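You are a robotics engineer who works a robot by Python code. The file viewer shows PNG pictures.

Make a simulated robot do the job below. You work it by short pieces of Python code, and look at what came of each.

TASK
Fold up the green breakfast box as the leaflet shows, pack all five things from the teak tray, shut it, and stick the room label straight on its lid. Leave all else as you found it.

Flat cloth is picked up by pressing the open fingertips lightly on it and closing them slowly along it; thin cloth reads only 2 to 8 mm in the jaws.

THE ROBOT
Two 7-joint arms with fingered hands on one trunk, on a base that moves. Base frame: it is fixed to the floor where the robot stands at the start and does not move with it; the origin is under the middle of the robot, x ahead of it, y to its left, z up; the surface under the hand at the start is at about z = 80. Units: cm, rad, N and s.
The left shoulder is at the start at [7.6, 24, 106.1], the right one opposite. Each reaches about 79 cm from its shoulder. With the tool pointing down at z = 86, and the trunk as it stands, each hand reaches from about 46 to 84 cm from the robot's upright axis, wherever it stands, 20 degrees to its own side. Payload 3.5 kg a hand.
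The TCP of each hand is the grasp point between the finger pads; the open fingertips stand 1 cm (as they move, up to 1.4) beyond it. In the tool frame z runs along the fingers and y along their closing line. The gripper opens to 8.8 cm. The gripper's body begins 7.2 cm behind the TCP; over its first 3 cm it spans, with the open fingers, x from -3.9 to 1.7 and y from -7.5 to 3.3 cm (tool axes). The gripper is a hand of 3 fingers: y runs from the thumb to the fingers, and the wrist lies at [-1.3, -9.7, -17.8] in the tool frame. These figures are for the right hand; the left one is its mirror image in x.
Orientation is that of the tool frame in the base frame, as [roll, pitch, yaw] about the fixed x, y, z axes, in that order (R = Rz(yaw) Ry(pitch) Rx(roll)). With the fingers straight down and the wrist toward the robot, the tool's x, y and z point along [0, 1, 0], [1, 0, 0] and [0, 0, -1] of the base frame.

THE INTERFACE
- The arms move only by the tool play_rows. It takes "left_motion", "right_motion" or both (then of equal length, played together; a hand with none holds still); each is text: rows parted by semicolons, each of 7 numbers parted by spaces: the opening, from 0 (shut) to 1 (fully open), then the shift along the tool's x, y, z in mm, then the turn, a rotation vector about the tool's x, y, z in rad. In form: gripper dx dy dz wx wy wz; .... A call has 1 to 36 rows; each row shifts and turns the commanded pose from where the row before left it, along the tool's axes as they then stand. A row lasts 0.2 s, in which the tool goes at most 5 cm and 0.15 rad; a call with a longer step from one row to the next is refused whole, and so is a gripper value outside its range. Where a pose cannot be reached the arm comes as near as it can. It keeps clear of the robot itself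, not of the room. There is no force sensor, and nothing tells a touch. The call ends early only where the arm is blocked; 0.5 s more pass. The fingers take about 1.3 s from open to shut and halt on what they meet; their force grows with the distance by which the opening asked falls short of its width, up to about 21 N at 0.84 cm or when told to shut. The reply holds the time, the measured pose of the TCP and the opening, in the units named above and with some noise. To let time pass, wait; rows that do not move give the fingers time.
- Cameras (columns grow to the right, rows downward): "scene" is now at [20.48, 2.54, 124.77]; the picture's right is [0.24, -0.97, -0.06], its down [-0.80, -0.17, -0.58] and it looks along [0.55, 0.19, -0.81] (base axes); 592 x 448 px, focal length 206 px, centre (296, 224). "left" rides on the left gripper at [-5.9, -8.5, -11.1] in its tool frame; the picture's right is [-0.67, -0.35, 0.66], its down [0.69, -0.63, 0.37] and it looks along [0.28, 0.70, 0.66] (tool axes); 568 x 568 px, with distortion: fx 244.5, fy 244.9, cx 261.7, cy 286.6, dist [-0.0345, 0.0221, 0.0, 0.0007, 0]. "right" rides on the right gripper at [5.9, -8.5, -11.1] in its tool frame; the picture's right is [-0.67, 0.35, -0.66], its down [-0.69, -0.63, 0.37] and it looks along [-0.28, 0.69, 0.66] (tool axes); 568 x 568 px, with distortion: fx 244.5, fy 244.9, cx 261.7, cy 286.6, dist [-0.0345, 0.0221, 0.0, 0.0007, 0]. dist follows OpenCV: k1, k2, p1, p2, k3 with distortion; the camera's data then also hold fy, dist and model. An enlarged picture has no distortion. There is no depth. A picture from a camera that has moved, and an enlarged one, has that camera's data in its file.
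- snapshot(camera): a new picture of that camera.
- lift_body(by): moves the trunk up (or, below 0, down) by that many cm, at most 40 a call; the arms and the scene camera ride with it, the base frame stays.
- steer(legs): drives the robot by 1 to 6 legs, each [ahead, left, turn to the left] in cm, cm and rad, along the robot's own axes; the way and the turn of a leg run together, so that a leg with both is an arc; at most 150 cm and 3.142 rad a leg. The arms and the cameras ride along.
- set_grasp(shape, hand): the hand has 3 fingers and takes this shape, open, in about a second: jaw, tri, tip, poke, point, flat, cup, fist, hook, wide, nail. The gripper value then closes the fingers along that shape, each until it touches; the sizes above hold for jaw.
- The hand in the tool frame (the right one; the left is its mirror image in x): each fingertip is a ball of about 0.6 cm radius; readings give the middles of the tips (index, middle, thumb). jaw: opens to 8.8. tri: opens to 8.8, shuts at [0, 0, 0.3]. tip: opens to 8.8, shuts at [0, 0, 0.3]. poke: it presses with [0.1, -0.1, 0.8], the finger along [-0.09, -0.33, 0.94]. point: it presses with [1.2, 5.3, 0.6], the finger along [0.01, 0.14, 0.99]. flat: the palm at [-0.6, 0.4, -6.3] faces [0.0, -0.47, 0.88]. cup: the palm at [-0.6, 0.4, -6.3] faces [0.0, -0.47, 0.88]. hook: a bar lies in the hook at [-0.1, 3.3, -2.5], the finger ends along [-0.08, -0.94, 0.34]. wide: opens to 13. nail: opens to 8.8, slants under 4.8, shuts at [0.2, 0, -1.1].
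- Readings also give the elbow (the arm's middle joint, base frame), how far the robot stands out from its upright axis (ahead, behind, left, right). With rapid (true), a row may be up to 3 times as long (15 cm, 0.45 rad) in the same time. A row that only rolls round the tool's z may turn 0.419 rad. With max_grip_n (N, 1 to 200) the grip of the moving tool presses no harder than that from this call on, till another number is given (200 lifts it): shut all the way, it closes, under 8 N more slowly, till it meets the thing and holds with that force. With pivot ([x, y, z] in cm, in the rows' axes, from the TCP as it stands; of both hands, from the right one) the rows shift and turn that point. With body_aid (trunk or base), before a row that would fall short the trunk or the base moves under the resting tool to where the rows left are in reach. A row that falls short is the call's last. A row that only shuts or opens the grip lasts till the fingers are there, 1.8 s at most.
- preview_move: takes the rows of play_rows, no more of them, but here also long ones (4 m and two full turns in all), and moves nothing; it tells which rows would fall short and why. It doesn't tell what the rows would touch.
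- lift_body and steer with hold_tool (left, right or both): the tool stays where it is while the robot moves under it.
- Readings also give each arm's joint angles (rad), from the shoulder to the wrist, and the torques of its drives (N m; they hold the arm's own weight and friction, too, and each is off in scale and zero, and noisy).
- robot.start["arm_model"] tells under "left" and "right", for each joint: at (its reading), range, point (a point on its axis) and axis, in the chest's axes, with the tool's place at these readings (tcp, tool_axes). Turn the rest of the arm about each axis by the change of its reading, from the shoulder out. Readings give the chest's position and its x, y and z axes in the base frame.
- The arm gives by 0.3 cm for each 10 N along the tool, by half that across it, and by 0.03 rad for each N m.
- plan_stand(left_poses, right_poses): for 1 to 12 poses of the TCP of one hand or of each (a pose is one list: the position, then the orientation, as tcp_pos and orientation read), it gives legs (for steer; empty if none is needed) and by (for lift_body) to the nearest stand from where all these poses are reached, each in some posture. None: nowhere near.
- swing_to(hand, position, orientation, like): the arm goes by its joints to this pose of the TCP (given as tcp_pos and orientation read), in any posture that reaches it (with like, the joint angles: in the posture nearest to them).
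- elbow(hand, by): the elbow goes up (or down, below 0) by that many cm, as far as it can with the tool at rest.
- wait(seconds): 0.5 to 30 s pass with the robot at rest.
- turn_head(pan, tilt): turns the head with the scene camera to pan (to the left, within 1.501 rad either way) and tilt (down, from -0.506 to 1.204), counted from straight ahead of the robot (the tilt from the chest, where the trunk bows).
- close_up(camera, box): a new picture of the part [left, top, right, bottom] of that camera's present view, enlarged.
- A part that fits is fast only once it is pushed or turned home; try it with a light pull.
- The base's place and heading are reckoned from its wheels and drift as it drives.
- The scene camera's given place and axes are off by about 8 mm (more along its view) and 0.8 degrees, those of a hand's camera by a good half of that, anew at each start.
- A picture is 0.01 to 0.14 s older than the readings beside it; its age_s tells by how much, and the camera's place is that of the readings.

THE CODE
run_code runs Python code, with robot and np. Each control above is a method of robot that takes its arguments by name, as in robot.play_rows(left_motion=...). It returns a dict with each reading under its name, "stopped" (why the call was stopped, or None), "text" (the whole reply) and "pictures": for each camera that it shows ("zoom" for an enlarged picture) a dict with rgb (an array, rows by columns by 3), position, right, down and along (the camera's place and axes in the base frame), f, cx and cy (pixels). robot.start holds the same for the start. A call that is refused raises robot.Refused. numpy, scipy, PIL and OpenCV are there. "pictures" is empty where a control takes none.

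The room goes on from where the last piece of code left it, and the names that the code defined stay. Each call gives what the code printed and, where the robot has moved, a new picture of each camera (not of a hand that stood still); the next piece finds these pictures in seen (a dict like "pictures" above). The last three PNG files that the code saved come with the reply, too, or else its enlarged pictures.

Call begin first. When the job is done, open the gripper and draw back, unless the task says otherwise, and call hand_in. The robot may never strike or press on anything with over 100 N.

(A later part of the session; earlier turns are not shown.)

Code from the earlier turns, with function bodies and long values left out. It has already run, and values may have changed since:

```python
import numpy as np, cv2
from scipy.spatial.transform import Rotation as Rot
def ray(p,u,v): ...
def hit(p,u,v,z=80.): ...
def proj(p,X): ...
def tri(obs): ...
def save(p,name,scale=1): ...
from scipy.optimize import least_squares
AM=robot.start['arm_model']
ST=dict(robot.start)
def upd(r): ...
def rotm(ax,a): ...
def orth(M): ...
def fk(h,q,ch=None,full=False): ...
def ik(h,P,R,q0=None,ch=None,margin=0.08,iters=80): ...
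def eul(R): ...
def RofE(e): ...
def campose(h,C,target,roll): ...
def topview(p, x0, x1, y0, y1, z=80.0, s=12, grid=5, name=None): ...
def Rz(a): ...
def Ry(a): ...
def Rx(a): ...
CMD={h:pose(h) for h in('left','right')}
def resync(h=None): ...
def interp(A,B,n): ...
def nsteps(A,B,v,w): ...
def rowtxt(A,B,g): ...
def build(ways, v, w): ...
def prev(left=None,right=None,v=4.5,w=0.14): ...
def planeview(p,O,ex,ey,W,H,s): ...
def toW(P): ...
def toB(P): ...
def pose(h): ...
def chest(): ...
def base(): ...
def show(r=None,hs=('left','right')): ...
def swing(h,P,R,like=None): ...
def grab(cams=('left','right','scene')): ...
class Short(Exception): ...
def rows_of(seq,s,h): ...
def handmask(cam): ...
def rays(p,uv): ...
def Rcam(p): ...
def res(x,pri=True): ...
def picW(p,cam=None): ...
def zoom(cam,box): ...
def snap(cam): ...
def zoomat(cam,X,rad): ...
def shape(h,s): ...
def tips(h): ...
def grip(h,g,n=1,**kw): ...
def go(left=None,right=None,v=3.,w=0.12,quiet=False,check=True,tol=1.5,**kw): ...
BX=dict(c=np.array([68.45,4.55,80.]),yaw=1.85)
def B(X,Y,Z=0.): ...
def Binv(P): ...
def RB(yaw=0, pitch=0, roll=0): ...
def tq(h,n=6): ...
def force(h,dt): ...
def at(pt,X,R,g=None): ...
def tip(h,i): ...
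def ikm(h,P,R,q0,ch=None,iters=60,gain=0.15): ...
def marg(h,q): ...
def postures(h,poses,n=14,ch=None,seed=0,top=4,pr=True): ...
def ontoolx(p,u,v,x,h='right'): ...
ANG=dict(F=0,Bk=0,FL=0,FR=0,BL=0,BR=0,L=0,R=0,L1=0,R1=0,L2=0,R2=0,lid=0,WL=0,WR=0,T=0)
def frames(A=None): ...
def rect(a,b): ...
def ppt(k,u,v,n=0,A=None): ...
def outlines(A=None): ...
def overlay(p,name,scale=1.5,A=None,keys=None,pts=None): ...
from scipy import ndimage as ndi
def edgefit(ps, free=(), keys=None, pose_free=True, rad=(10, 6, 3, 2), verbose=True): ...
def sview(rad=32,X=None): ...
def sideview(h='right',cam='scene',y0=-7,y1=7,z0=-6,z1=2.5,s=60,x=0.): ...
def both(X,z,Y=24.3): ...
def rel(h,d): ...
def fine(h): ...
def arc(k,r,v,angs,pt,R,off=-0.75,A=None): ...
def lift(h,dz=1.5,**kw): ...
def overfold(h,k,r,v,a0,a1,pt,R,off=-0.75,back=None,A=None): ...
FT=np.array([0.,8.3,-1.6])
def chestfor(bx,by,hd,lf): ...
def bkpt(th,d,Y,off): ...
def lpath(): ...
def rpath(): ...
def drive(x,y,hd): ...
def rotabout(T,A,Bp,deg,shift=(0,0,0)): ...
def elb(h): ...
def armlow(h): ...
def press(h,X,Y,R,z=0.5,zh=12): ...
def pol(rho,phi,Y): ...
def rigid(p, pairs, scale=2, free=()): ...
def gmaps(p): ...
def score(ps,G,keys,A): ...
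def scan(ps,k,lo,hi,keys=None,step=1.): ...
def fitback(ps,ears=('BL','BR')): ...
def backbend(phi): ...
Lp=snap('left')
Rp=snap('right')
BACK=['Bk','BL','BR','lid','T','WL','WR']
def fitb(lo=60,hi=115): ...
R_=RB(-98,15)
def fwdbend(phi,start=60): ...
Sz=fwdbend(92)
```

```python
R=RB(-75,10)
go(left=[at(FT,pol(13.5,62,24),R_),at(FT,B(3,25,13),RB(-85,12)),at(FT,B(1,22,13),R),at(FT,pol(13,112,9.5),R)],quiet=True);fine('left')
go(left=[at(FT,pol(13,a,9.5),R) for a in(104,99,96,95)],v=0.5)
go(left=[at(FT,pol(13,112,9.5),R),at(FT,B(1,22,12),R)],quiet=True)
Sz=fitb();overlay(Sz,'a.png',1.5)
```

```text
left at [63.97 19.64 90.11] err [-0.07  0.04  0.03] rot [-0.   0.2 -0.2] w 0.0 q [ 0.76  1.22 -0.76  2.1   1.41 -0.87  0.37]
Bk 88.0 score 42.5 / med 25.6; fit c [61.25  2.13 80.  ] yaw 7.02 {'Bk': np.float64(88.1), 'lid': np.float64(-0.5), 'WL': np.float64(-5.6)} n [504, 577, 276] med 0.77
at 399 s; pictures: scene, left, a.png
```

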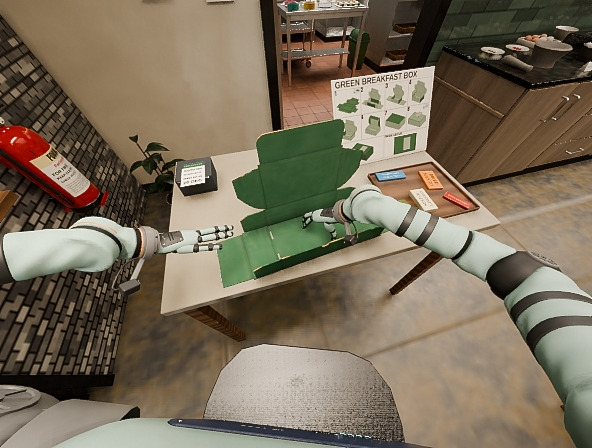

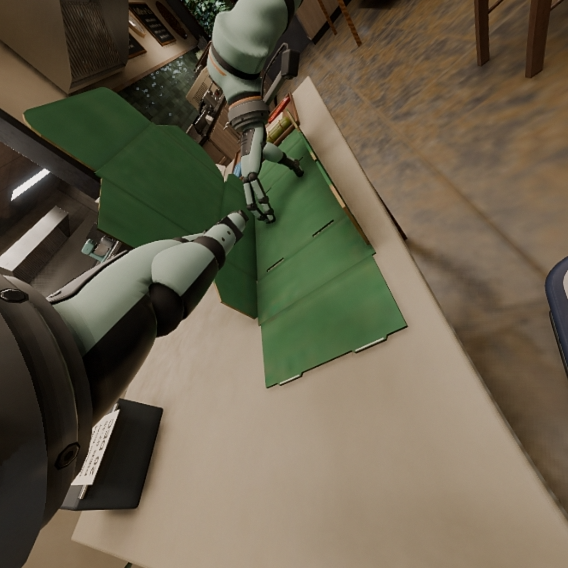

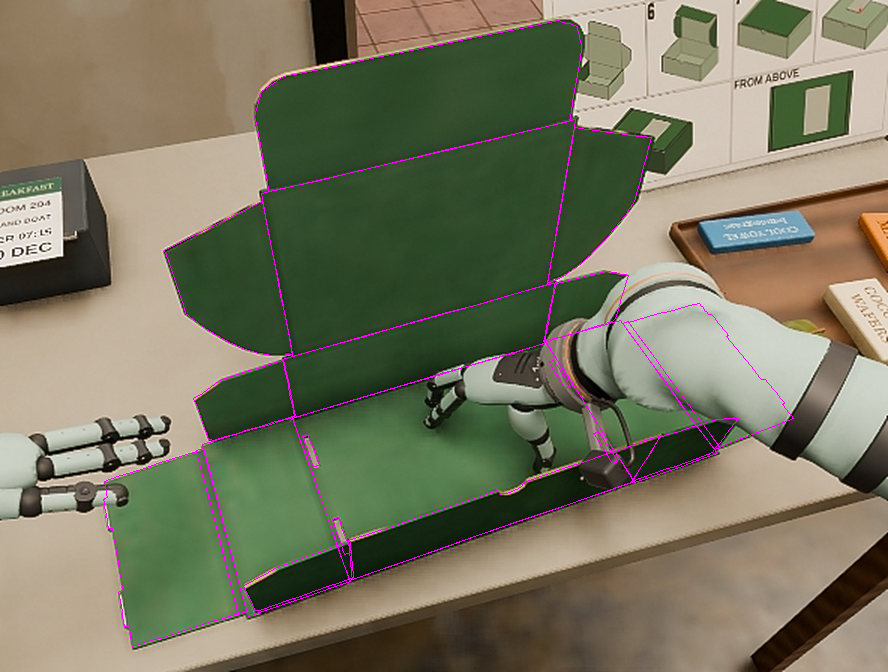

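```python
FLAT={'left':np.array([[-0.9,8.0,-2.05],[0.9,8.8,-1.5],[-3.4,4.7,-3.95]])};FLAT['right']=FLAT['left']*[-1,1,1]
VS=dict(FL=1,FR=-1,BL=-1,BR=1,WL=-1,WR=1)
def touchpose(h,k,e,r,v,R,gap=0.,T=None,A=None):
    # hand pose with the nearest of the two fingertips on the outer face of panel k at angle e
    A={**(A or {}),k:e};X=ppt(k,r,v,0,A);N=ppt(k,r,v,1,A)-X
    T=FLAT[h][:2] if T is None else T
    W=T@R.T;c=W.mean(0);d=((W-c)@N).max()
    return (X-N*(0.75+gap+d)-c,R,None)
def earpath(h,k,es,yaws,r=5.6,z=3.0,pit=-5,gap=0.):
    return [touchpose(h,k,e,r,VS[k]*z,RB(y,pit),gap) for e,y in zip(es,yaws)]
es=[0,15,30,45,60,75,90,105,120,134];ys=np.interp(es,[0,60,134],[-88,-82,-75])
P0=earpath('left','BL',[0],[-88],r=10.5,z=5,gap=1.5)
go(left=[at(FT,B(8,25,9),RB(-85,5))]+P0+earpath('left','BL',[0],[-88],gap=1.0),quiet=True);fine('left')
print(Binv(tips('left')))
go(left=earpath('left','BL',es,ys),v=1.3);print(Binv(tips('left')))
ANG['BL']=134;Sz=sview(20,B(0,8,4));overlay(Sz,'b.png',1.5);overlay(snap('left'),'c.png',1.3)
go(left=earpath('left','BL',[115,100,85,70],[-77,-78,-80,-82]),v=2,quiet=True)
go(left=[at(FT,B(3,22,8),RB(-82,0))],quiet=True)
ANG['BL']=88;Sz=sview(20,B(0,8,4));Lp=snap('left');scan([Sz,Lp],'BL',50,120);overlay(Sz,'a.png',1.5)
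```

```text
[[ 9.75 17.87  3.33]
 [11.68 17.28  2.84]
 [ 7.22 20.86  5.45]]
left at [60.03 19.54 82.43] err [0.15 0.12 0.15] rot [-0.2  0.2  0.1] w 0.0 q [ 0.82  1.09 -0.97  2.07  1.31 -1.11  0.58]
[[ 2.13  9.19  3.81]
 [ 4.1   9.01  3.25]
 [-1.   11.55  5.94]]
BL 97.0 score 4.9 / med 3.0;
at 414 s; pictures: scene, left, b.png, c.png, a.png
```

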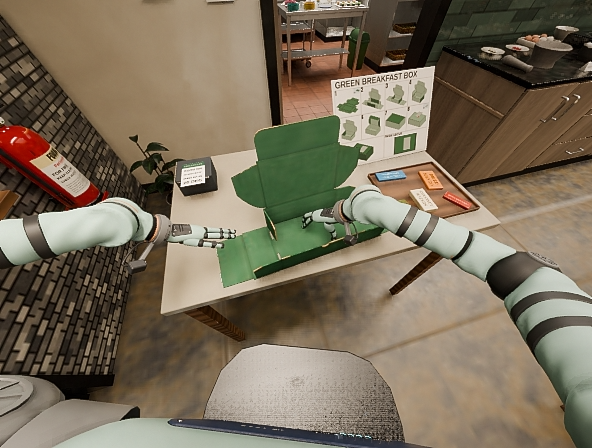

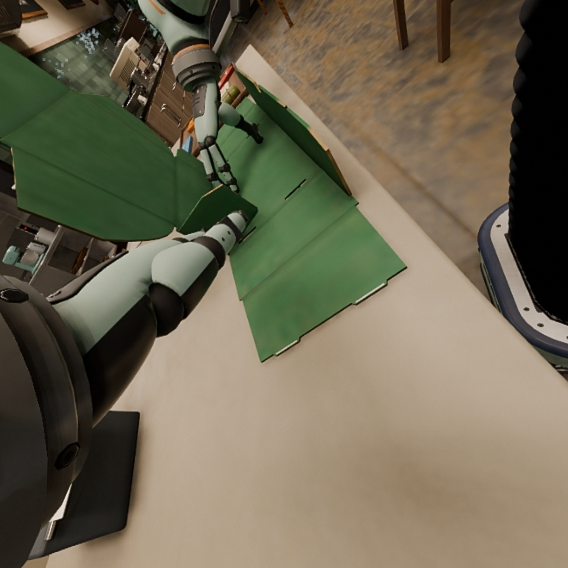

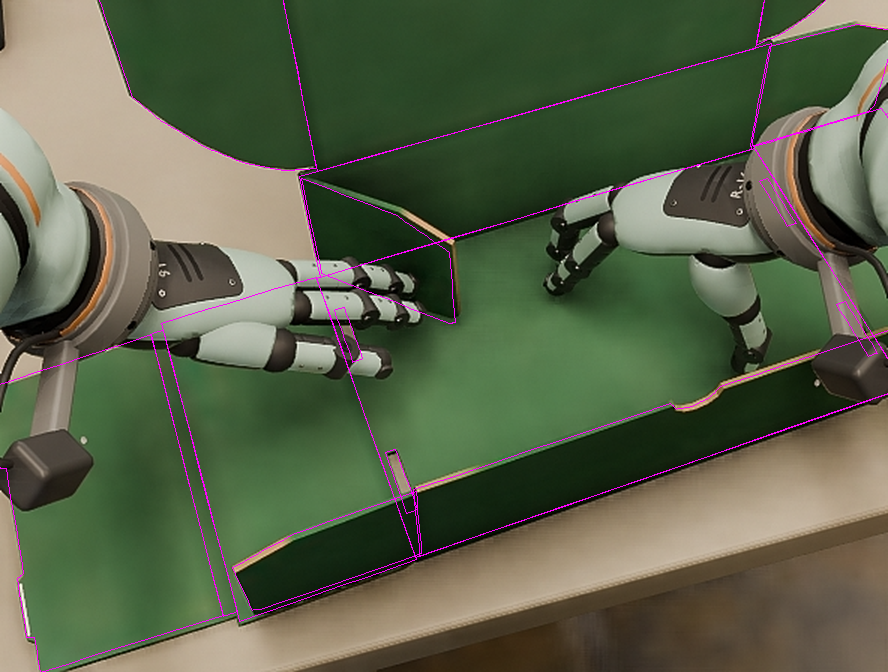

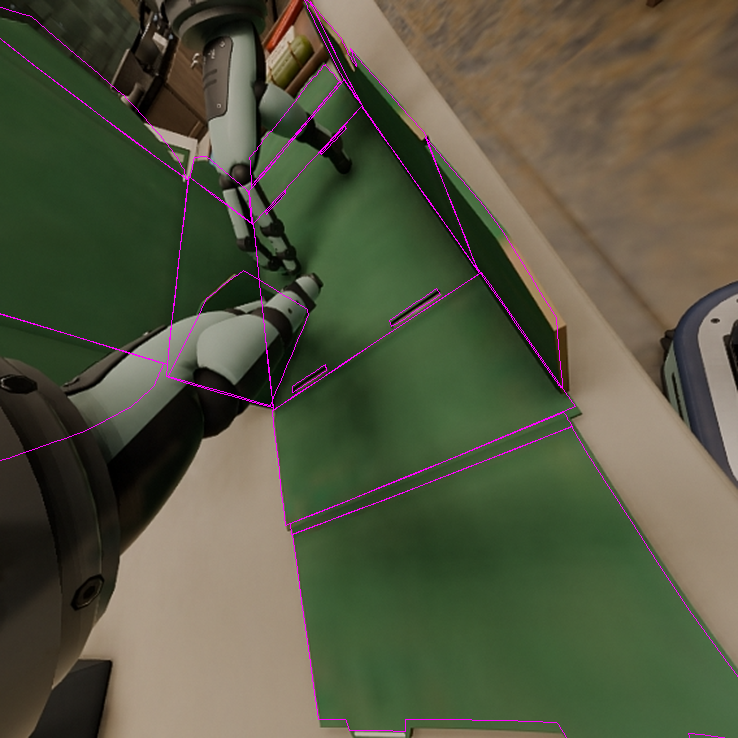

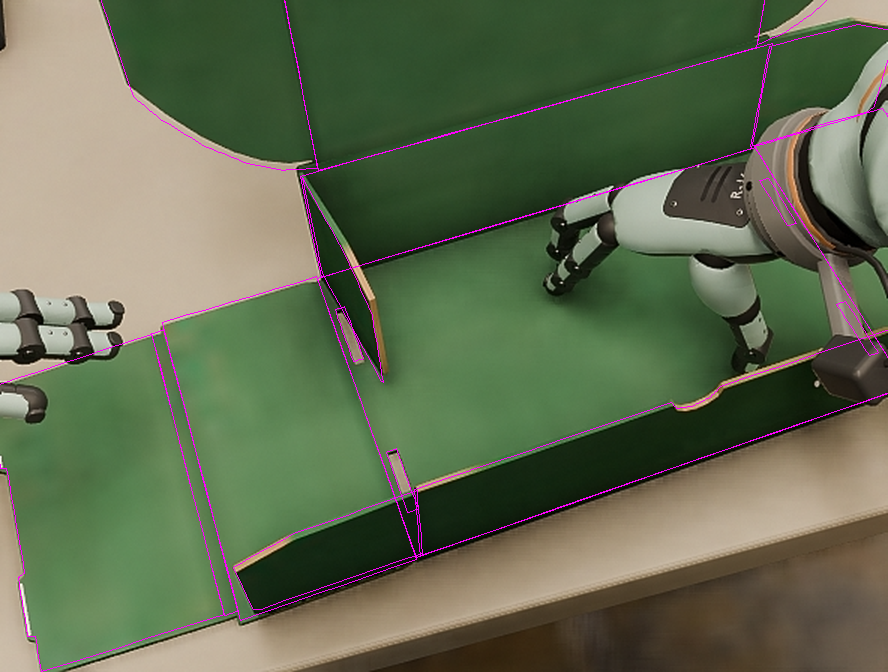

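```python
es=[0,15,30,45,60,75,90,102,114,125];ys=np.interp(es,[0,60,125],[-72,-82,-95])
go(left=[at(FT,B(-4,25,11),RB(-78,0))]+earpath('left','FL',[0],[-72],r=10.5,z=6,gap=2)+earpath('left','FL',[0],[-72],gap=1.0),quiet=True);fine('left')
print(Binv(tips('left')),armlow('left'))
go(left=earpath('left','FL',es,ys),v=1.3);print(Binv(tips('left')))
ANG['FL']=125;Sz=sview(20,B(0,8,4));overlay(Sz,'b.png',1.5)
go(left=earpath('left','FL',[112,100,85,70],[-92,-90,-87,-85]),v=2,quiet=True)
go(left=[at(FT,B(-2,22,8),RB(-82,0))],quiet=True)
ANG['FL']=88;Sz=sview(20,B(0,8,4));Lp=snap('left');scan([Sz,Lp],'F',70,100,['F','FR']);scan([Sz,Lp],'FL',50,120);fitb();overlay(Sz,'a.png',1.5)
```

```text
Traceback (most recent call last):
  File "code66", line 3, in <module>
    go(left=[at(FT,B(-4,25,11),RB(-78,0))]+earpath('left','FL',[0],[-72],r=10.5,z=6,gap=2)+earpath('left','FL',[0],[-72],gap=1.0),quiet=True);fine('left')
    ~~^^^^^^^^^^^^^^^^^^^^^^^^^^^^^^^^^^^^^^^^^^^^^^^^^^^^^^^^^^^^^^^^^^^^^^^^^^^^^^^^^^^^^^^^^^^^^^^^^^^^^^^^^^^^^^^^^^^^^^^^^^^^^^^^^^^^^^^
  File "code24", line 11, in go
    if not t.startswith('every row is in reach'): raise Short('PREVIEW: '+t)
                                                  ^^^^^^^^^^^^^^^^^^^^^^^^^^
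Short: PREVIEW: left hand would fall short: row 5, 6, 7 (row 5: joint 1, 4 at its end (1 is at the shoulder); short by 1.3 cm and 0.017 rad; the last pose is in reach with the trunk moved by 5.0 cm; with body_aid the robot looks for a place from which the rows are in reach)
left fingertips at the last pose, as now bent (base frame): [[90.5, 22.0, 83.3], [88.6, 21.6, 82.5], [94.0, 20.2, 85.4]]
at 416 s; pictures: scene
```

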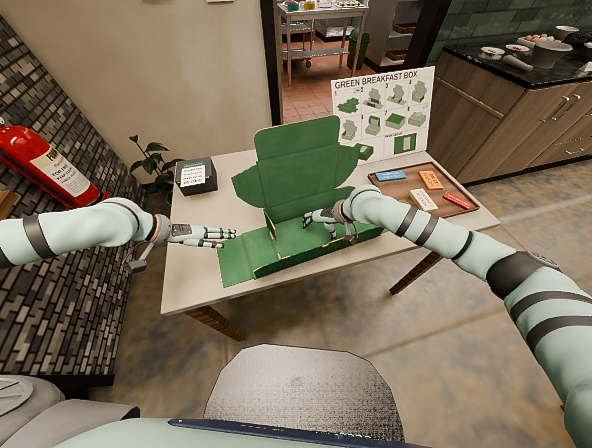

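```python
def sidepaths(h):
    s=1 if h=='left' else -1;F_,B_=('FL','BL') if s>0 else ('FR','BR')
    ear=earpath(h,F_,[0,60,125],[-72*s,-82*s,-95*s])+[at(FT,B(0,25*s,9),RB(-85*s,0))]+earpath(h,B_,[0,60,125],[-88*s,-82*s,-75*s])
    wall=[at(FT,B(0,31*s,1),RB(-90*s,20)),at(FT,B(0,24*s,1),RB(-90*s,20)),at(FT,B(0,13*s,7),RB(-90*s,10)),(B(0,18*s,15),RB(-90*s,15)),(B(0,10*s,9),RB(-90*s,15)),(B(0,12*s,3),RB(-90*s,0))]
    hold=[(B(0,5*s,1),RB(-40*s,2)),(B(-8,-5*s,6),RB(0,0))]
    return ear,wall,hold
ANG['FL']=0
for st in[(8,-4,7,7),(3,-5,7,7),(3,-5,7,14),(6,8,-5,10),(6,-18,20,10)]:
    print(st);ch=chestfor(*st)
    for h in('left','right'):
        e,w_,hd=sidepaths(h)
        postures(h,e+w_+hd,n=6,ch=ch,top=2)
```

```text
(8, -4, 7, 7)
left k1 margin -75.80 err 75.83 min|q6| 0.52 [ 1.39  1.43 -1.78  1.99 -1.4   0.52  2.28] -> [ 1.01  0.49 -2.37  0.1  -1.58  2.83 -1.52] elb [ 24.97  47.66 117.71]
left k4 margin -75.80 err 75.83 min|q6| 0.94 [ 0.57  1.25 -0.68  1.97 -1.92  1.12  2.21] -> [ 1.01  0.49 -2.37  0.1  -1.58  2.83 -1.52] elb [ 19.04  48.3  105.38]
right k1 margin -75.77 err 75.80 min|q6| 0.58 [ 1.32  1.45 -1.68  1.98 -1.43  0.58  2.26] -> [ 1.08  0.49 -2.43  0.06 -1.66  2.83 -1.44] elb [ 36.27 -50.98 116.86]
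right k4 margin -75.77 err 75.80 min|q6| 0.98 [ 0.56  1.27 -0.68  1.97 -1.9   1.12  2.19] -> [ 1.08  0.49 -2.43  0.06 -1.66  2.83 -1.44] elb [ 31.26 -52.61 105.64]
(3, -5, 7, 7)
left k4 margin -70.53 err 70.56 min|q6| 1.05 [ 0.79  1.22 -0.88  1.77 -1.78  1.08  2.12] -> [ 0.4   0.71 -1.31  1.29  0.23  1.29 -0.51] elb [ 18.31  46.32 106.87]
left k1 margin -70.53 err 70.56 min|q6| 0.69 [ 1.29  1.33 -1.59  1.78 -1.34  0.69  2.11] -> [ 0.4   0.71 -1.31  1.29  0.23  1.29 -0.51] elb [ 21.81  45.86 115.2 ]
right k1 margin -70.69 err 70.72 min|q6| 0.69 [ 1.3   1.33 -1.59  1.78 -1.34  0.69  2.12] -> [ 0.38  0.78 -1.3   1.5   0.38  1.05 -0.55] elb [ 33.7  -50.05 115.14]
right k4 margin -70.69 err 70.72 min|q6| 1.05 [ 0.8   1.22 -0.88  1.77 -1.79  1.09  2.13] -> [ 0.38  0.78 -1.3   1.5   0.38  1.05 -0.55] elb [ 30.4  -51.34 106.73]
(3, -5, 7, 14)
left k1 margin -70.70 err 70.73 min|q6| 0.61 [ 1.16  1.12 -1.65  1.52 -1.18  0.61  1.92] -> [ 1.59 -0.37 -0.36  0.06 -0.37  2.83 -2.89] elb [ 22.6   43.24 117.98]
left k4 margin -70.70 err 70.73 min|q6| 0.96 [ 0.78  1.06 -1.05  1.51 -1.7   0.96  1.98] -> [ 1.59 -0.37 -0.36  0.06 -0.37  2.83 -2.89] elb [ 18.55  43.67 111.07]
right k3 margin -9.97 err 10.02 min|q6| 1.03 [ 1.35 -0.31  1.95  1.52 -0.06 -2.06 -1.67] -> [ 0.86  0.08 -0.87  1.37  0.63 -1.73  1.61] elb [ 33.75 -12.58 109.9 ]
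right k1 margin -24.08 err 24.11 min|q6| 0.60 [ 1.16  1.12 -1.66  1.52 -1.18  0.61  1.93] -> [ 0.69  0.18 -0.76  1.71 -2.83  1.59  2.97] elb [ 33.85 -47.3  117.99]
(6, 8, -5, 10)
left k0 margin 0.35 err 0.01 min|q6| 0.87 [ 0.63  1.24 -0.98  2.08  1.4  -0.87  0.12] -> [ 0.89 -0.05 -0.82  1.42  0.67 -2.11  1.95] elb [ 27.77  56.37 109.2 ]
left k2 margin -0.84 err 0.87 min|q6| 0.20 [ 1.53  1.25 -2.13  2.08 -2.41  0.26 -2.62] -> [ 1.93  0.1  -2.06  1.43 -2.28  1.22 -1.3 ] elb [ 36.05  51.59 121.92]
right k1 margin -37.77 err 37.80 min|q6| 0.73 [ 1.12  1.16 -1.41  1.42 -1.27  0.99  1.56] -> [ 0.73  0.35 -0.8   1.95 -2.83  1.74  2.97] elb [ 27.33 -40.65 113.8 ]
right k2 margin -37.78 err 37.81 min|q6| 0.73 [ 0.84  1.07 -0.94  1.41 -1.67  1.25  1.59] -> [ 0.73  0.35 -0.8   1.95 -2.83  1.74  2.97] elb [ 25.03 -40.54 108.31]
(6, -18, 20, 10)
left k1 margin -74.56 err 74.59 min|q6| 1.10 [ 1.15  1.03 -1.4   1.2  -1.26  1.1   1.44] -> [ 0.41  0.16 -1.94  0.08 -1.43  2.83 -2.64] elb [ 17.43  32.49 112.68]
left k0 margin -150.17 err 150.20 min|q6| 0.14 [ 0.74  0.74 -0.42  1.18  1.94 -1.72 -0.75] -> [ 2.94  2.54  2.34  0.06  1.98 -1.32 -2.97] elb [ 15.24  28.4  101.46]
right k2 margin -1.16 err 1.19 min|q6| 0.14 [ 1.65  1.17 -2.26  1.98 -2.33  0.14 -2.55] -> [ 1.88  0.12 -2.05  1.3  -2.25  1.2  -1.42] elb [ 47.58 -49.91 123.42]
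right k4 margin -29.33 err 29.36 min|q6| 0.55 [ 0.38  0.95 -0.51  1.96 -2.37  1.3   2.44] -> [ 0.83  0.21 -0.8   1.77 -2.83  1.78  2.97] elb [ 35.98 -57.1  100.46]
at 416 s; pictures: none, as the robot has not moved
```

```python
def ikm(h,P,R,q0,ch=None,iters=40,wreg=0.15):
    rg=np.array(AM[h]['range']);lo=rg[:,0]+0.02;hi=rg[:,1]-0.02;mid=rg.mean(1);hw=(rg[:,1]-rg[:,0])/2
    q0=np.clip(np.array(q0,float),lo+1e-3,hi-1e-3);ch=ch or chest();P=np.array(P,float);c={}
    def f(q):
        p,r,pts,axs=fk(h,q,ch,True);c['J']=np.vstack([np.cross(axs,p-pts).T,20*axs.T]);c['q']=q.copy()
        u=(q-mid)/hw
        return np.r_[p-P,20*Rot.from_matrix(r@R.T).as_rotvec(),wreg*(q-q0),0.25*u**5]
    def jac(q):
        if not np.array_equal(q,c.get('q')): f(q)
        u=(q-mid)/hw;return np.vstack([c['J'],wreg*np.eye(7),np.diag(1.25*u**4/hw)])
    s=least_squares(f,q0,jac,bounds=(lo,hi),max_nfev=iters,xtol=1e-4,ftol=1e-5)
    return s.x,np.linalg.norm(s.fun[:6])
def follow(h,poses,q0=None,ch=None,label=''):
    path=[(np.array(poses[0][0],float),poses[0][1])]
    for W in poses[1:]:
        Bq=(np.array(W[0],float),W[1]);path+=interp(path[-1],Bq,nsteps(path[-1],Bq,8,0.35))
    q=np.array(ST[h+'_joint angles']) if q0 is None else np.array(q0);Q=[];E=[];Zs=[]
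    for P,R in path:
        q,e=ikm(h,P,R,q,ch);Q.append(q);E.append(e);Zs.append(fk(h,q,ch,True)[2][3:6,2].min())
    Q=np.array(Q);rg=np.array(AM[h]['range']);m=np.minimum(Q-rg[:,0],rg[:,1]-Q).min(0)
    print(label,h,'err %.2f'%max(E),'margins',m,'min|q6| %.2f'%np.abs(Q[:,5]).min(),'lowest arm z %.0f'%min(Zs))
    return Q
QN=[0.8,1.1,-0.7,1.8,1.6,-1.0,0.]
for st in[(8,-4,7,7),(3,-5,7,7),(3,-5,7,14),(0,-5,7,7),(6,8,-5,10),(6,-18,20,10)]:
    print(st);ch=chestfor(*st)
    for h in('left','right'):
        e,w_,hd=sidepaths(h)
        follow(h,e,QN,ch,'ear ');follow(h,w_,QN,ch,'wall');follow(h,hd,QN,ch,'hold')
```

```text
(8, -4, 7, 7)
ear  left err 0.22 margins [1.65 0.89 1.77 0.19 0.58 1.02 1.82] min|q6| 1.09 lowest arm z 98
wall left err 1.60 margins [1.91 0.88 2.17 0.16 0.36 0.79 1.56] min|q6| 1.79 lowest arm z 90
hold left err 0.00 margins [1.95 0.43 1.74 0.72 1.8  0.59 1.21] min|q6| 1.23 lowest arm z 91
ear  right err 0.26 margins [1.64 0.9  1.78 0.19 0.58 1.   1.82] min|q6| 1.10 lowest arm z 98
wall right err 1.75 margins [1.92 0.89 2.13 0.16 0.32 0.8  1.56] min|q6| 1.80 lowest arm z 90
hold right err 0.00 margins [1.94 0.43 1.74 0.71 1.8  0.58 1.22] min|q6| 1.22 lowest arm z 91
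(3, -5, 7, 7)
ear  left err 3.70 margins [1.61 0.89 1.84 0.16 0.67 0.9  1.74] min|q6| 1.21 lowest arm z 100
wall left err 4.55 margins [1.87 0.8  1.98 0.16 0.29 0.87 1.49] min|q6| 1.80 lowest arm z 92
hold left err 0.00 margins [1.97 0.52 1.71 0.91 1.71 0.78 1.24] min|q6| 1.11 lowest arm z 95
ear  right err 3.65 margins [1.61 0.89 1.84 0.16 0.67 0.91 1.74] min|q6| 1.21 lowest arm z 100
wall right err 4.44 margins [1.86 0.8  1.85 0.16 0.17 0.88 1.48] min|q6| 1.80 lowest arm z 91
hold right err 0.00 margins [1.94 0.55 1.67 0.91 1.71 0.79 1.2 ] min|q6| 1.08 lowest arm z 95
(3, -5, 7, 14)
ear  left err 6.85 margins [1.77 0.81 1.81 0.16 0.85 1.06 1.58] min|q6| 1.17 lowest arm z 101
wall left err 8.04 margins [1.79 0.63 1.73 0.16 0.24 1.01 1.29] min|q6| 1.52 lowest arm z 94
hold left err 0.00 margins [1.97 0.45 1.65 1.02 1.73 1.13 1.45] min|q6| 0.86 lowest arm z 98
ear  right err 6.79 margins [1.77 0.81 1.8  0.16 0.85 1.05 1.58] min|q6| 1.17 lowest arm z 101
wall right err 7.93 margins [1.79 0.63 1.66 0.16 0.17 1.01 1.28] min|q6| 1.53 lowest arm z 94
hold right err 0.00 margins [1.97 0.45 1.65 1.02 1.73 1.13 1.45] min|q6| 0.86 lowest arm z 98
(0, -5, 7, 7)
ear  left err 5.70 margins [1.59 0.88 1.75 0.16 0.74 0.87 1.7 ] min|q6| 1.27 lowest arm z 101
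wall left err 6.13 margins [1.74 0.74 1.8  0.16 0.18 0.87 1.45] min|q6| 1.75 lowest arm z 92
hold left err 0.00 margins [1.89 0.55 1.68 1.04 1.65 0.92 1.28] min|q6| 1.04 lowest arm z 97
ear  right err 5.73 margins [1.59 0.89 1.75 0.16 0.75 0.87 1.69] min|q6| 1.28 lowest arm z 101
wall right err 6.26 margins [1.74 0.74 1.79 0.16 0.17 0.85 1.44] min|q6| 1.75 lowest arm z 92
hold right err 0.00 margins [1.84 0.62 1.58 1.02 1.61 0.95 1.21] min|q6| 0.98 lowest arm z 98
(6, 8, -5, 10)
ear  left err 0.00 margins [1.66 1.03 1.73 0.44 0.74 1.32 2.15] min|q6| 1.00 lowest arm z 99
wall left err 0.01 margins [1.66 0.82 2.17 0.76 0.57 1.02 1.78] min|q6| 1.57 lowest arm z 90
hold left err 0.00 margins [1.94 0.33 1.76 0.97 2.03 0.76 1.09] min|q6| 1.23 lowest arm z 96
ear  right err 7.50 margins [1.67 0.82 1.91 0.16 0.78 0.92 1.52] min|q6| 1.46 lowest arm z 101
wall right err 10.60 margins [1.66 0.7  1.62 0.16 0.19 0.67 1.27] min|q6| 1.69 lowest arm z 95
hold right err 0.00 margins [1.9  0.6  1.66 0.75 1.53 0.97 1.55] min|q6| 0.97 lowest arm z 95
(6, -18, 20, 10)
ear  left err 10.08 margins [1.64 0.74 1.66 0.16 0.67 1.07 1.47] min|q6| 1.33 lowest arm z 101
wall left err 12.86 margins [1.55 0.67 1.67 0.16 0.34 0.84 1.25] min|q6| 1.60 lowest arm z 96
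hold left err 0.00 margins [1.94 0.6  1.67 0.88 1.42 1.09 1.62] min|q6| 0.95 lowest arm z 97
ear  right err 0.12 margins [1.73 0.89 1.74 0.21 0.75 1.3  1.89] min|q6| 1.01 lowest arm z 100
wall right err 0.01 margins [1.76 0.78 2.22 0.5  0.64 0.97 1.7 ] min|q6| 1.60 lowest arm z 90
hold right err 0.00 margins [2.   0.36 1.74 1.1  1.99 0.87 1.12] min|q6| 1.15 lowest arm z 97
at 416 s; pictures: none, as the robot has not moved
```

```python
lift('right',13,v=2)
go(left=[at(FT,B(-2,26,20),RB(-70,0))],right=[(B(-6,-10,19),RB(30,2))])
drive(7,9,-6)
r=upd(robot.lift_body(by=2));resync()
upd(robot.turn_head(pan=0.0,tilt=0.75))
ANG.update(BL=97,FL=0);Sz=sview(32,B(2,0,8));Lp=snap('left')
FIX=['floor','F','FL','FR','L','L1','L2','R','R1','R2','s0','s1','s2','s3']
edgefit([Sz],keys=FIX,rad=(24,16,10,6,3,2));Sz=fitb(75,100);overlay(Sz,'a.png',2);show()
```

```text
left at [52.46 35.28 98.42] err [0.15 0.2  0.02] rot [-0.1 -0.1  0.3] w 0.0 q [-0.48  1.53  0.65  2.51  1.91 -1.1   0.32]
right at [56.35 -8.78 98.89] err [-0.16 -0.25 -0.11] rot [ 0.2 -0.1 -0.1] w 8.21 q [ 1.18  1.12 -0.86  2.01  1.75 -1.23  0.49]
clock 425.3 base [6.98, 8.82, -0.091] chest [  8.46   8.81 115.03] [ 0.14 -0.01  0.99]
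fit c [60.96  1.57 80.  ] yaw 7.04 {} n [436] med 0.50
Bk 83.0 score 56.6 / med 39.9; fit c [61.09  1.76 80.  ] yaw 7.18 {'Bk': np.float64(83.3), 'lid': np.float64(0.1), 'WL': np.float64(-5.7)} n [633, 619, 527] med 0.64
left [ 40.56  34.15 100.32] z [-0.  0. -1.] y [ 0.64 -0.77 -0.  ] w 0.0 q [-0.43  1.55  0.57  2.49  1.9  -1.1   0.32] elb [ 14.68  62.36 117.93]
right [ 54.21  -7.9  100.89] z [ 0.02  0.03 -1.  ] y [0.65 0.76 0.04] w 8.21 q [ 1.2   1.13 -0.93  1.98  1.76 -1.18  0.46] elb [ 30.2  -38.85 115.25]
clock 427.3 base [6.98, 8.82, -0.091] chest [  7.81   8.94 116.97] [ 0.12 -0.01  0.99]
at 427 s; pictures: scene, right, left, a.png
```

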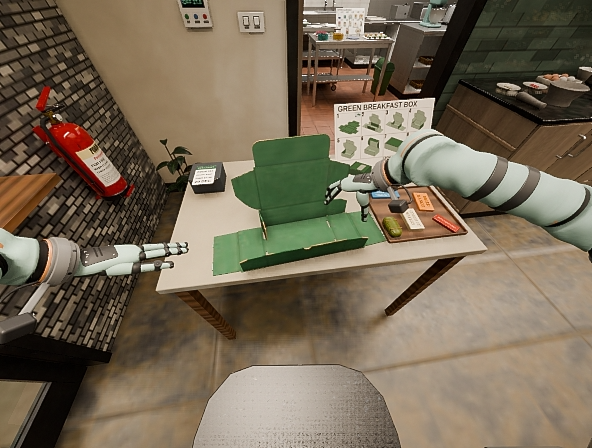

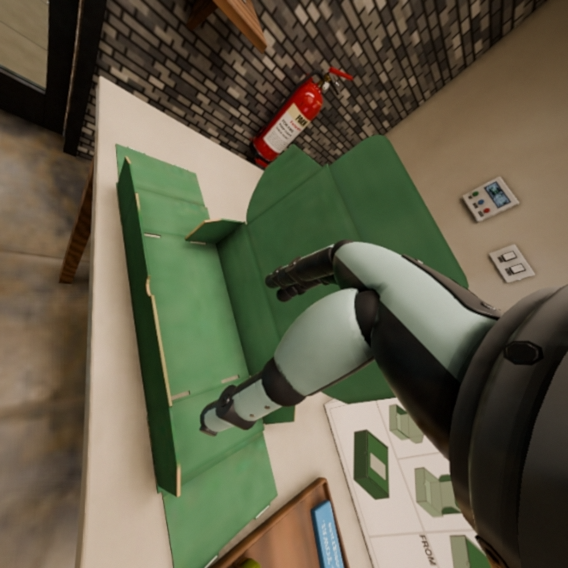

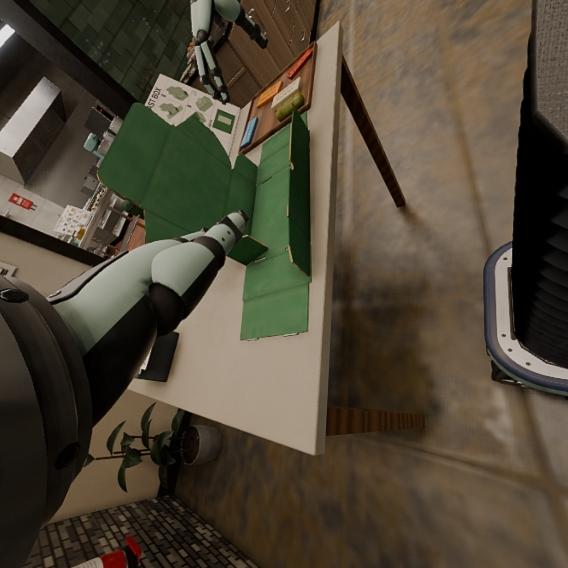

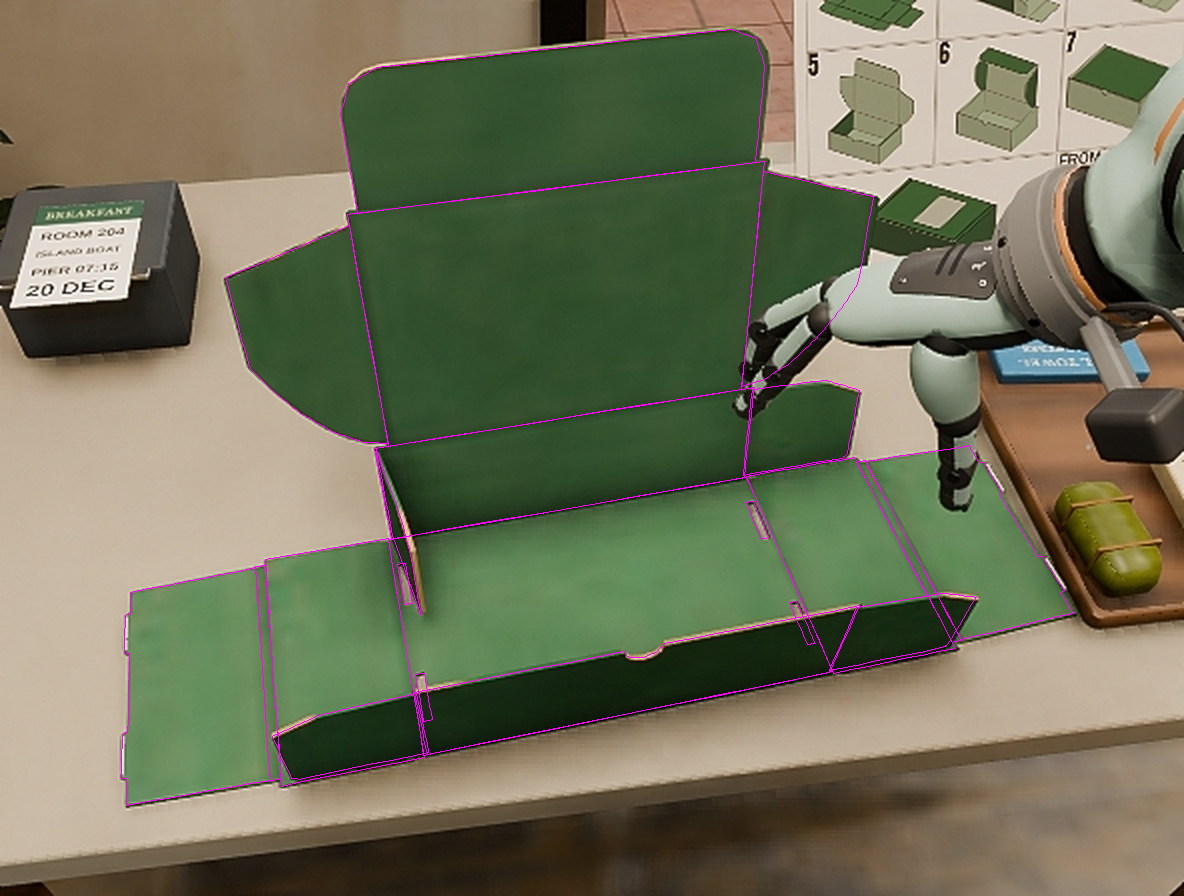

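```python
press('right',-0.3,-2,RB(35,2),zh=14);print(Binv(tips('right')))
es=[0,15,30,45,60,75,90,102,114,125];ys=np.interp(es,[0,60,125],[-72,-82,-95])
go(left=[at(FT,B(-9,25,13),RB(-72,0))]+earpath('left','FL',[0],[-72],r=10.5,z=6,gap=2)+earpath('left','FL',[0],[-72],gap=1.0),quiet=True);fine('left')
print(Binv(tips('left')),armlow('left'))
go(left=earpath('left','FL',es,ys),v=1.3);print(Binv(tips('left')))
ANG['FL']=125;Sz=sview(20,B(0,8,4));overlay(Sz,'b.png',1.5)
go(left=earpath('left','FL',[112,100,85,70],[-92,-90,-87,-85]),v=2,quiet=True)
go(left=[at(FT,B(-2,22,8),RB(-82,0))],quiet=True)
ANG['FL']=88;Sz=sview(20,B(0,8,4));Lp=snap('left');Rp=snap('right');scan([Sz,Lp,Rp],'F',70,100,['F','FR']);scan([Sz,Lp,Rp],'FL',50,120);fitb();overlay(Sz,'a.png',1.5)
```

```text
right at [61.    0.16 81.06] err [-0.04  0.42  0.56] rot [-0.4 -0.2  0.1] w 8.15 q [ 1.04  0.61 -1.11  1.45  1.2  -0.9   0.46]
[[ 3.49  1.75  0.94]
 [ 4.23  0.51  0.9 ]
 [-4.37 -4.59  0.8 ]]
[[-11.96  17.62   3.13]
 [ -9.97  17.72   2.33]
 [-15.21  19.81   5.26]] [[ 25.26  56.63 103.05]
 [ 31.96  50.01 101.24]
 [ 41.83  33.27 100.77]
 [ 43.1   30.66  96.1 ]]
left at [56.52 19.05 82.38] err [ 0.03 -0.15 -0.14] rot [-0.2  0.2 -0.1] w 0.0 q [ 0.82  0.79 -0.77  1.58  1.8  -1.38 -0.37]
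[[-3.98  9.79  3.58]
 [-2.26  8.7   3.34]
 [-6.21 12.87  5.9 ]]
F 79.0 score 15.9 / med 12.5; FL 96.0 score 5.3 / med 3.3; Bk 84.0 score 40.6 / med 25.7; fit c [61.14  1.79 80.  ] yaw 6.83 {'Bk': np.float64(84.7), 'lid': np.float64(-1.5), 'WL': np.float64(-4.2)} n [533, 453, 281] med 0.75
at 447 s; pictures: scene, right, left, b.png, a.png
```

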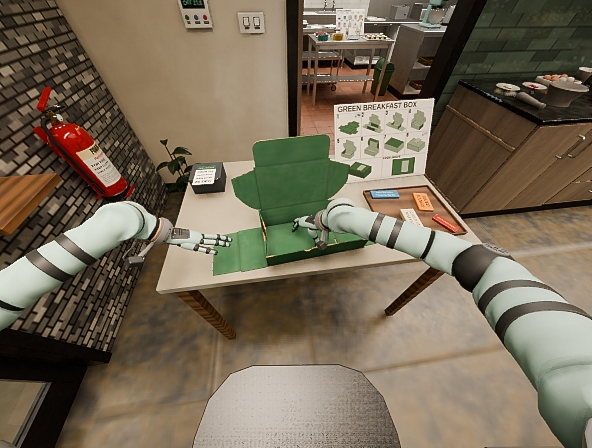

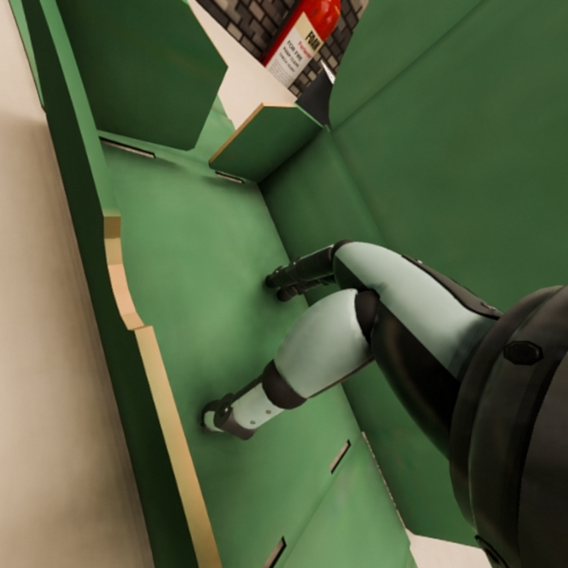

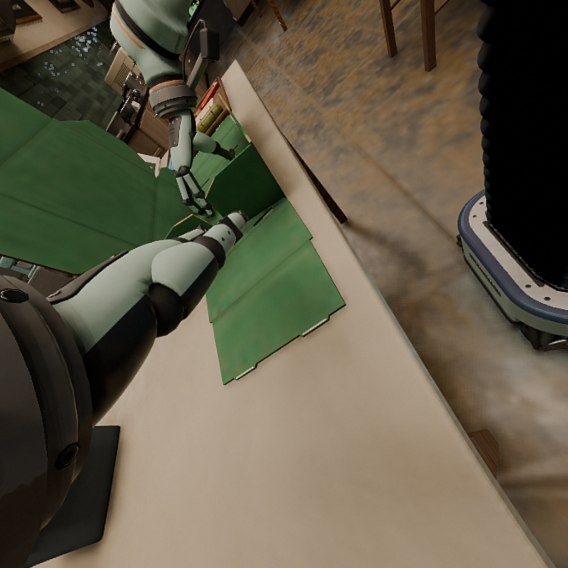

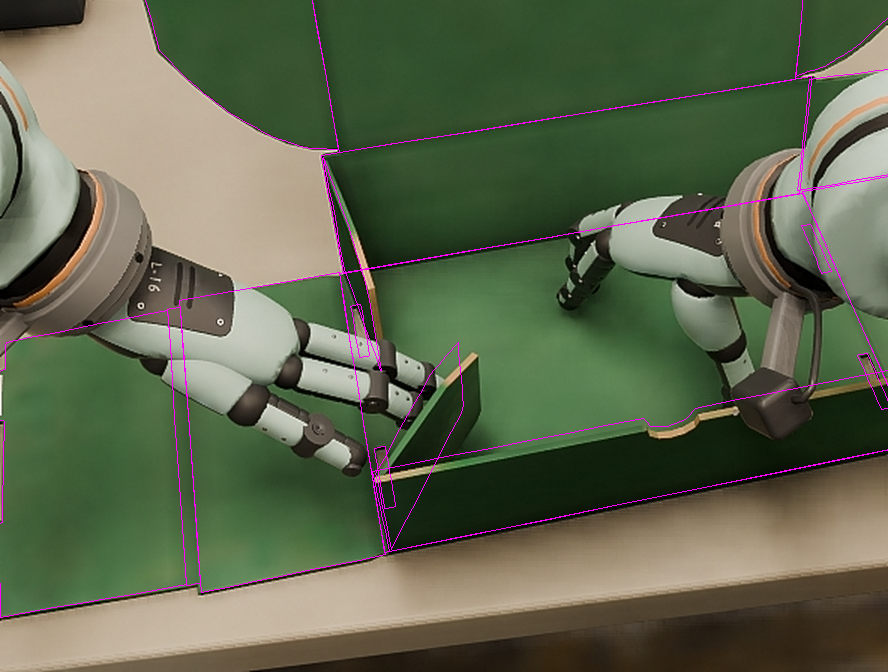

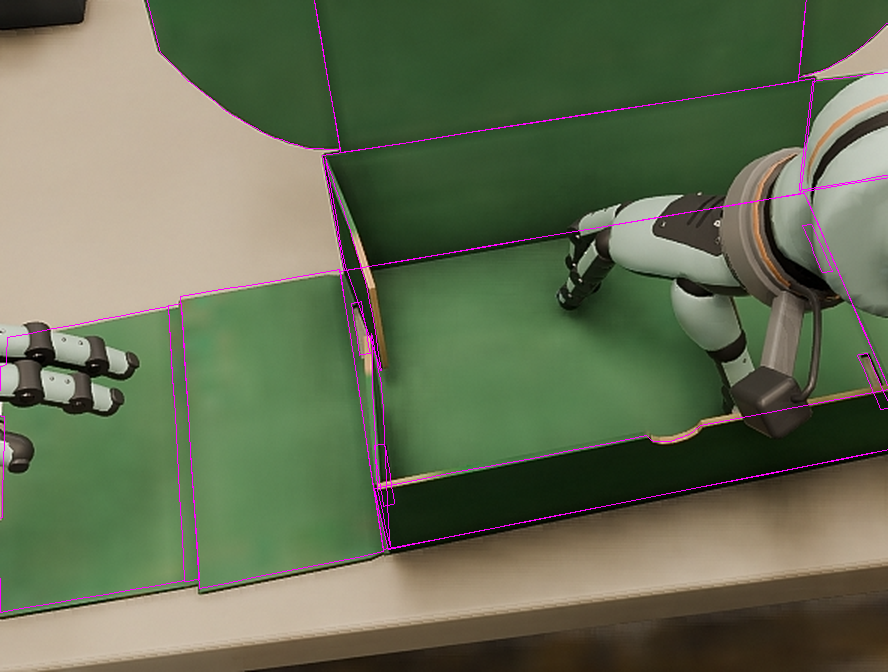

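```python
go(left=[at(FT,B(-6,30,22),RB(-70,0))],quiet=True)
def pinchfront(h,Y,lean=None,N=14):
    grip(h,0.42,2)
    Pg=ppt('F',5.3,-Y,-0.1);R=RB(0,(ANG['F']-90) if lean is None else lean)
    go(**{h:[(B(-8.5,Y,13),R)]},quiet=True);fine(h)
    go(**{h:[(Pg,R)]},v=1.5,quiet=True);grip(h,0,2,max_grip_n=N);print('pinch',Binv(tips(h)))
def carry(h,c,yaw,up=1.0,v=1.2):
    P,R=CMD[h];M=Rz(yaw-BX['yaw']);P2=np.r_[c,80]+M@(P-BX['c'])
    go(**{h:[(P+[0,0,up],R),(P2+[0,0,up],M@R),(P2+[0,0,0.1],M@R)]},v=v,w=0.05)
    BX['c']=np.r_[c,80.];BX['yaw']=yaw
lift('right',11,v=2)
pinchfront('right',-3.5,lean=-5)
P,R=CMD['right'];go(right=[(ppt('F',5.3,3.5,-0.1,{'F':88}),RB(0,0))],v=0.5,quiet=True);ANG['F']=88
carry('right',(62,14),-8)
grip('right',0.42,3,max_grip_n=200);lift('right',9,v=2)
go(right=[(B(-8,-22,20),RB(30,0))],quiet=True)
Sz=sview(32,B(2,0,8));overlay(Sz,'a.png',2)
```

```text
pinch [[-8.43 -3.01  5.24]
 [-8.36 -4.36  5.35]
 [-9.41 -3.58  5.39]]
right at [53.19 11.59 85.77] err [-0.17 -0.09  0.23] rot [0.3 0.2 0.1] w 0.35 q [ 1.21  0.25 -1.26  1.65  1.1  -1.98  2.24]
at 471 s; pictures: scene, right, left, a.png
```

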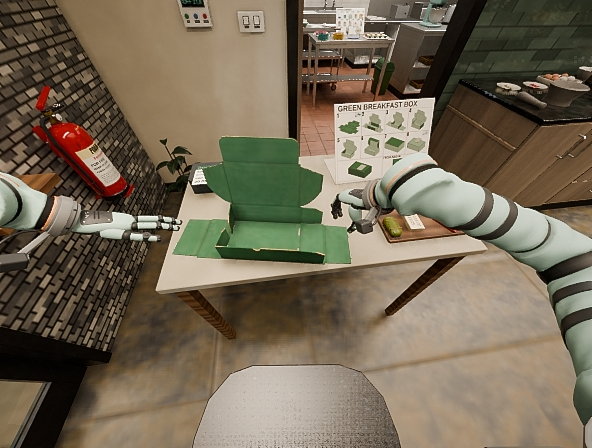

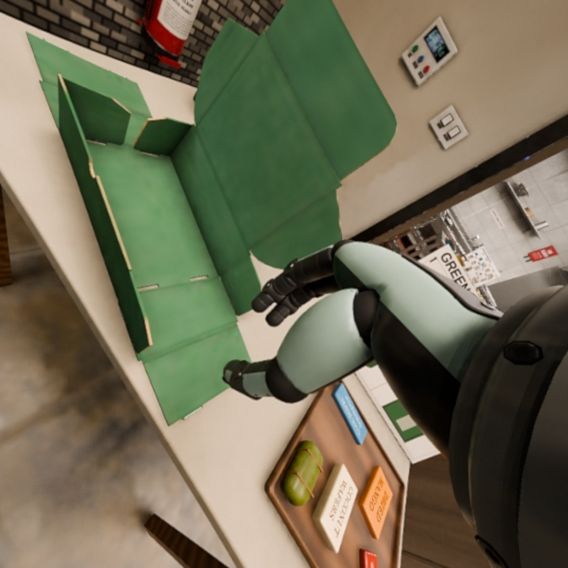

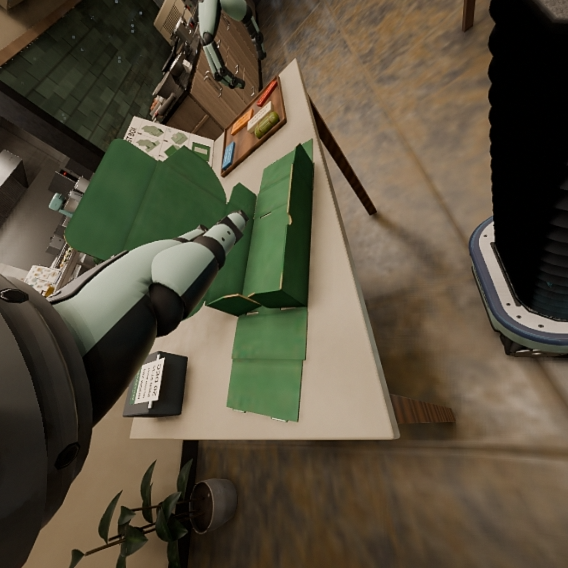

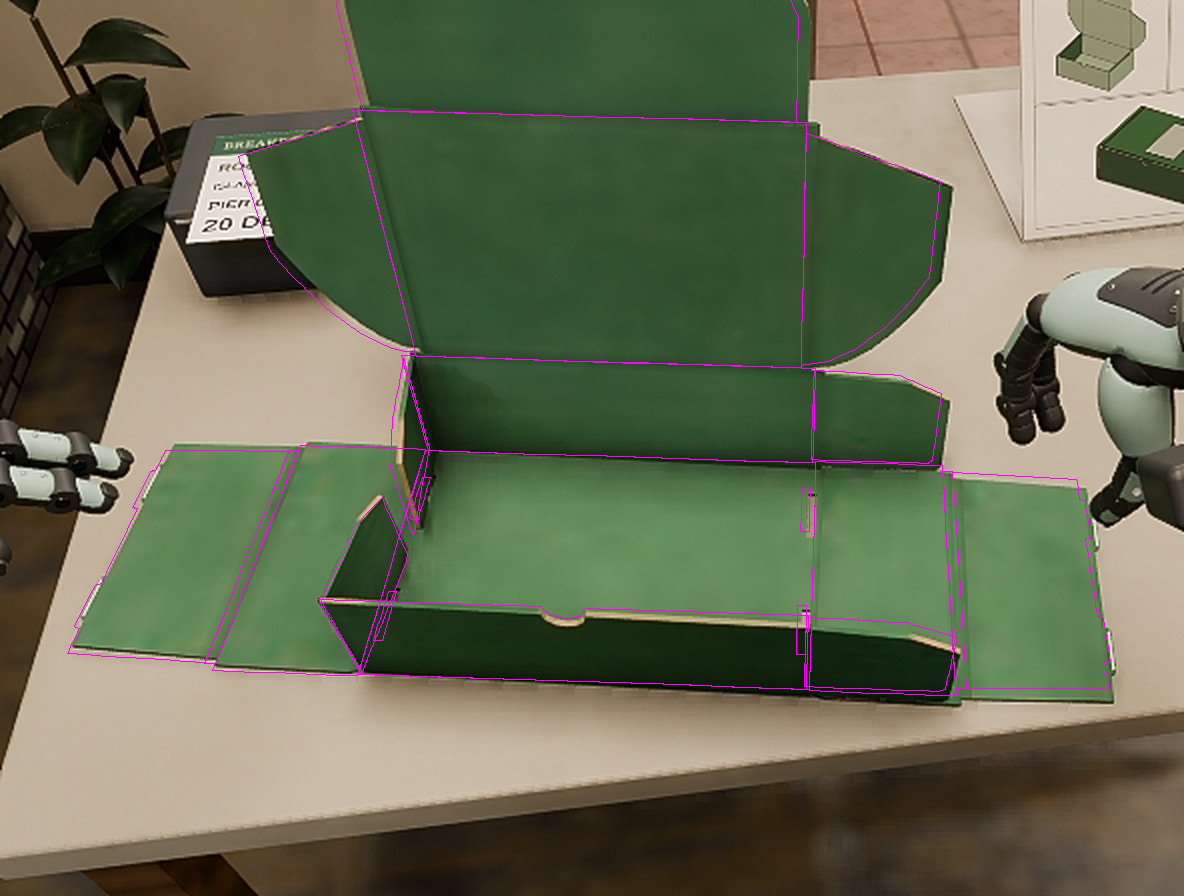

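```python
shape('left','jaw');shape('right','flat')
go(left=[(B(-8,24,20),RB(-35,0))],right=[at(FT,B(-8,-28,18),RB(70,0))])
drive(7.5,8.3,3.5)
def fitall(extra=(),big=True):
    Sz=sview(32,B(2,0,8));ps=[Sz,snap('left'),snap('right')]
    keys=['floor','s0','s1','s2','s3']+[k for k in('L','L1','L2','R','R1','R2') if ANG[k[0]]==0 or ANG[k[0]+'1']>80]
    edgefit([Sz],keys=keys+['F'],rad=(16,10,6,3,2) if big else (6,3,2))
    scan(ps,'F',70,100,['F']+[k for k in('FL','FR') if ANG[k]==0]);ANG['lid']=0
    scan(ps,'Bk',70,100,['Bk','lid','T','WL','WR'])
    for k in extra: scan(ps,k,60,115)
    edgefit(ps,free=('F','Bk','lid','WL')+tuple(extra),rad=(4,3,2));return Sz
Sz=fitall(('FL','BL'));overlay(Sz,'a.png',2)
press('left',-0.3,2,RB(-35,2),zh=14);print(Binv(tips('left')))
```

```text
left jaw [[-0.51, 4.85, 0.27], [0.93, 5.31, 0.35], [-0.95, -4.32, 0.44]] 8.29
right flat [[1.09, 7.98, -1.89], [-0.91, 8.64, -1.39], [4.1, 4.3, -3.86]] 8.06
left at [ 57.59  38.73 100.07] err [ 0.17 -0.15  0.07] rot [-0.1 -0.2 -0.1] w 8.24 q [ 0.57  1.53 -0.39  1.9   1.98 -1.13  0.14]
right at [ 46.14 -19.82  96.69] err [-0.14  0.12  0.29] rot [0.4 0.  0. ] w 0.0 q [ 0.53  1.24 -0.3   2.06  2.06 -1.42 -0.06]
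clock 476.8 base [7.66, 8.4, 0.058] chest [  8.26   8.39 117.15] [0.12 0.01 0.99]
fit c [61.83 13.72 80.  ] yaw -9.22 {} n [362] med 0.47
F 86.0 score 26.5 / med 18.0; Bk 84.0 score 37.8 / med 26.1; FL 95.0 score 6.6 / med 4.6; BL 99.0 score 7.1 / med 4.9; fit c [61.8  13.76 80.  ] yaw -9.21 {'F': np.float64(85.6), 'Bk': np.float64(83.2), 'lid': np.float64(1.1), 'WL': np.float64(-5.7), 'FL': np.float64(95.8), 'BL': np.float64(99.9)} n [652, 579, 467] med 0.65
left at [61.7  15.96 81.  ] err [-0.12  0.18  0.5 ] rot [ 0.3 -0.1 -0. ] w 8.24 q [ 0.92  0.57 -0.93  1.48  1.17 -1.03  0.4 ]
[[ 3.28 -1.04  0.91]
 [ 4.18 -0.03  0.87]
 [-4.64  5.06  0.71]]
at 482 s; pictures: scene, right, left, a.png
```

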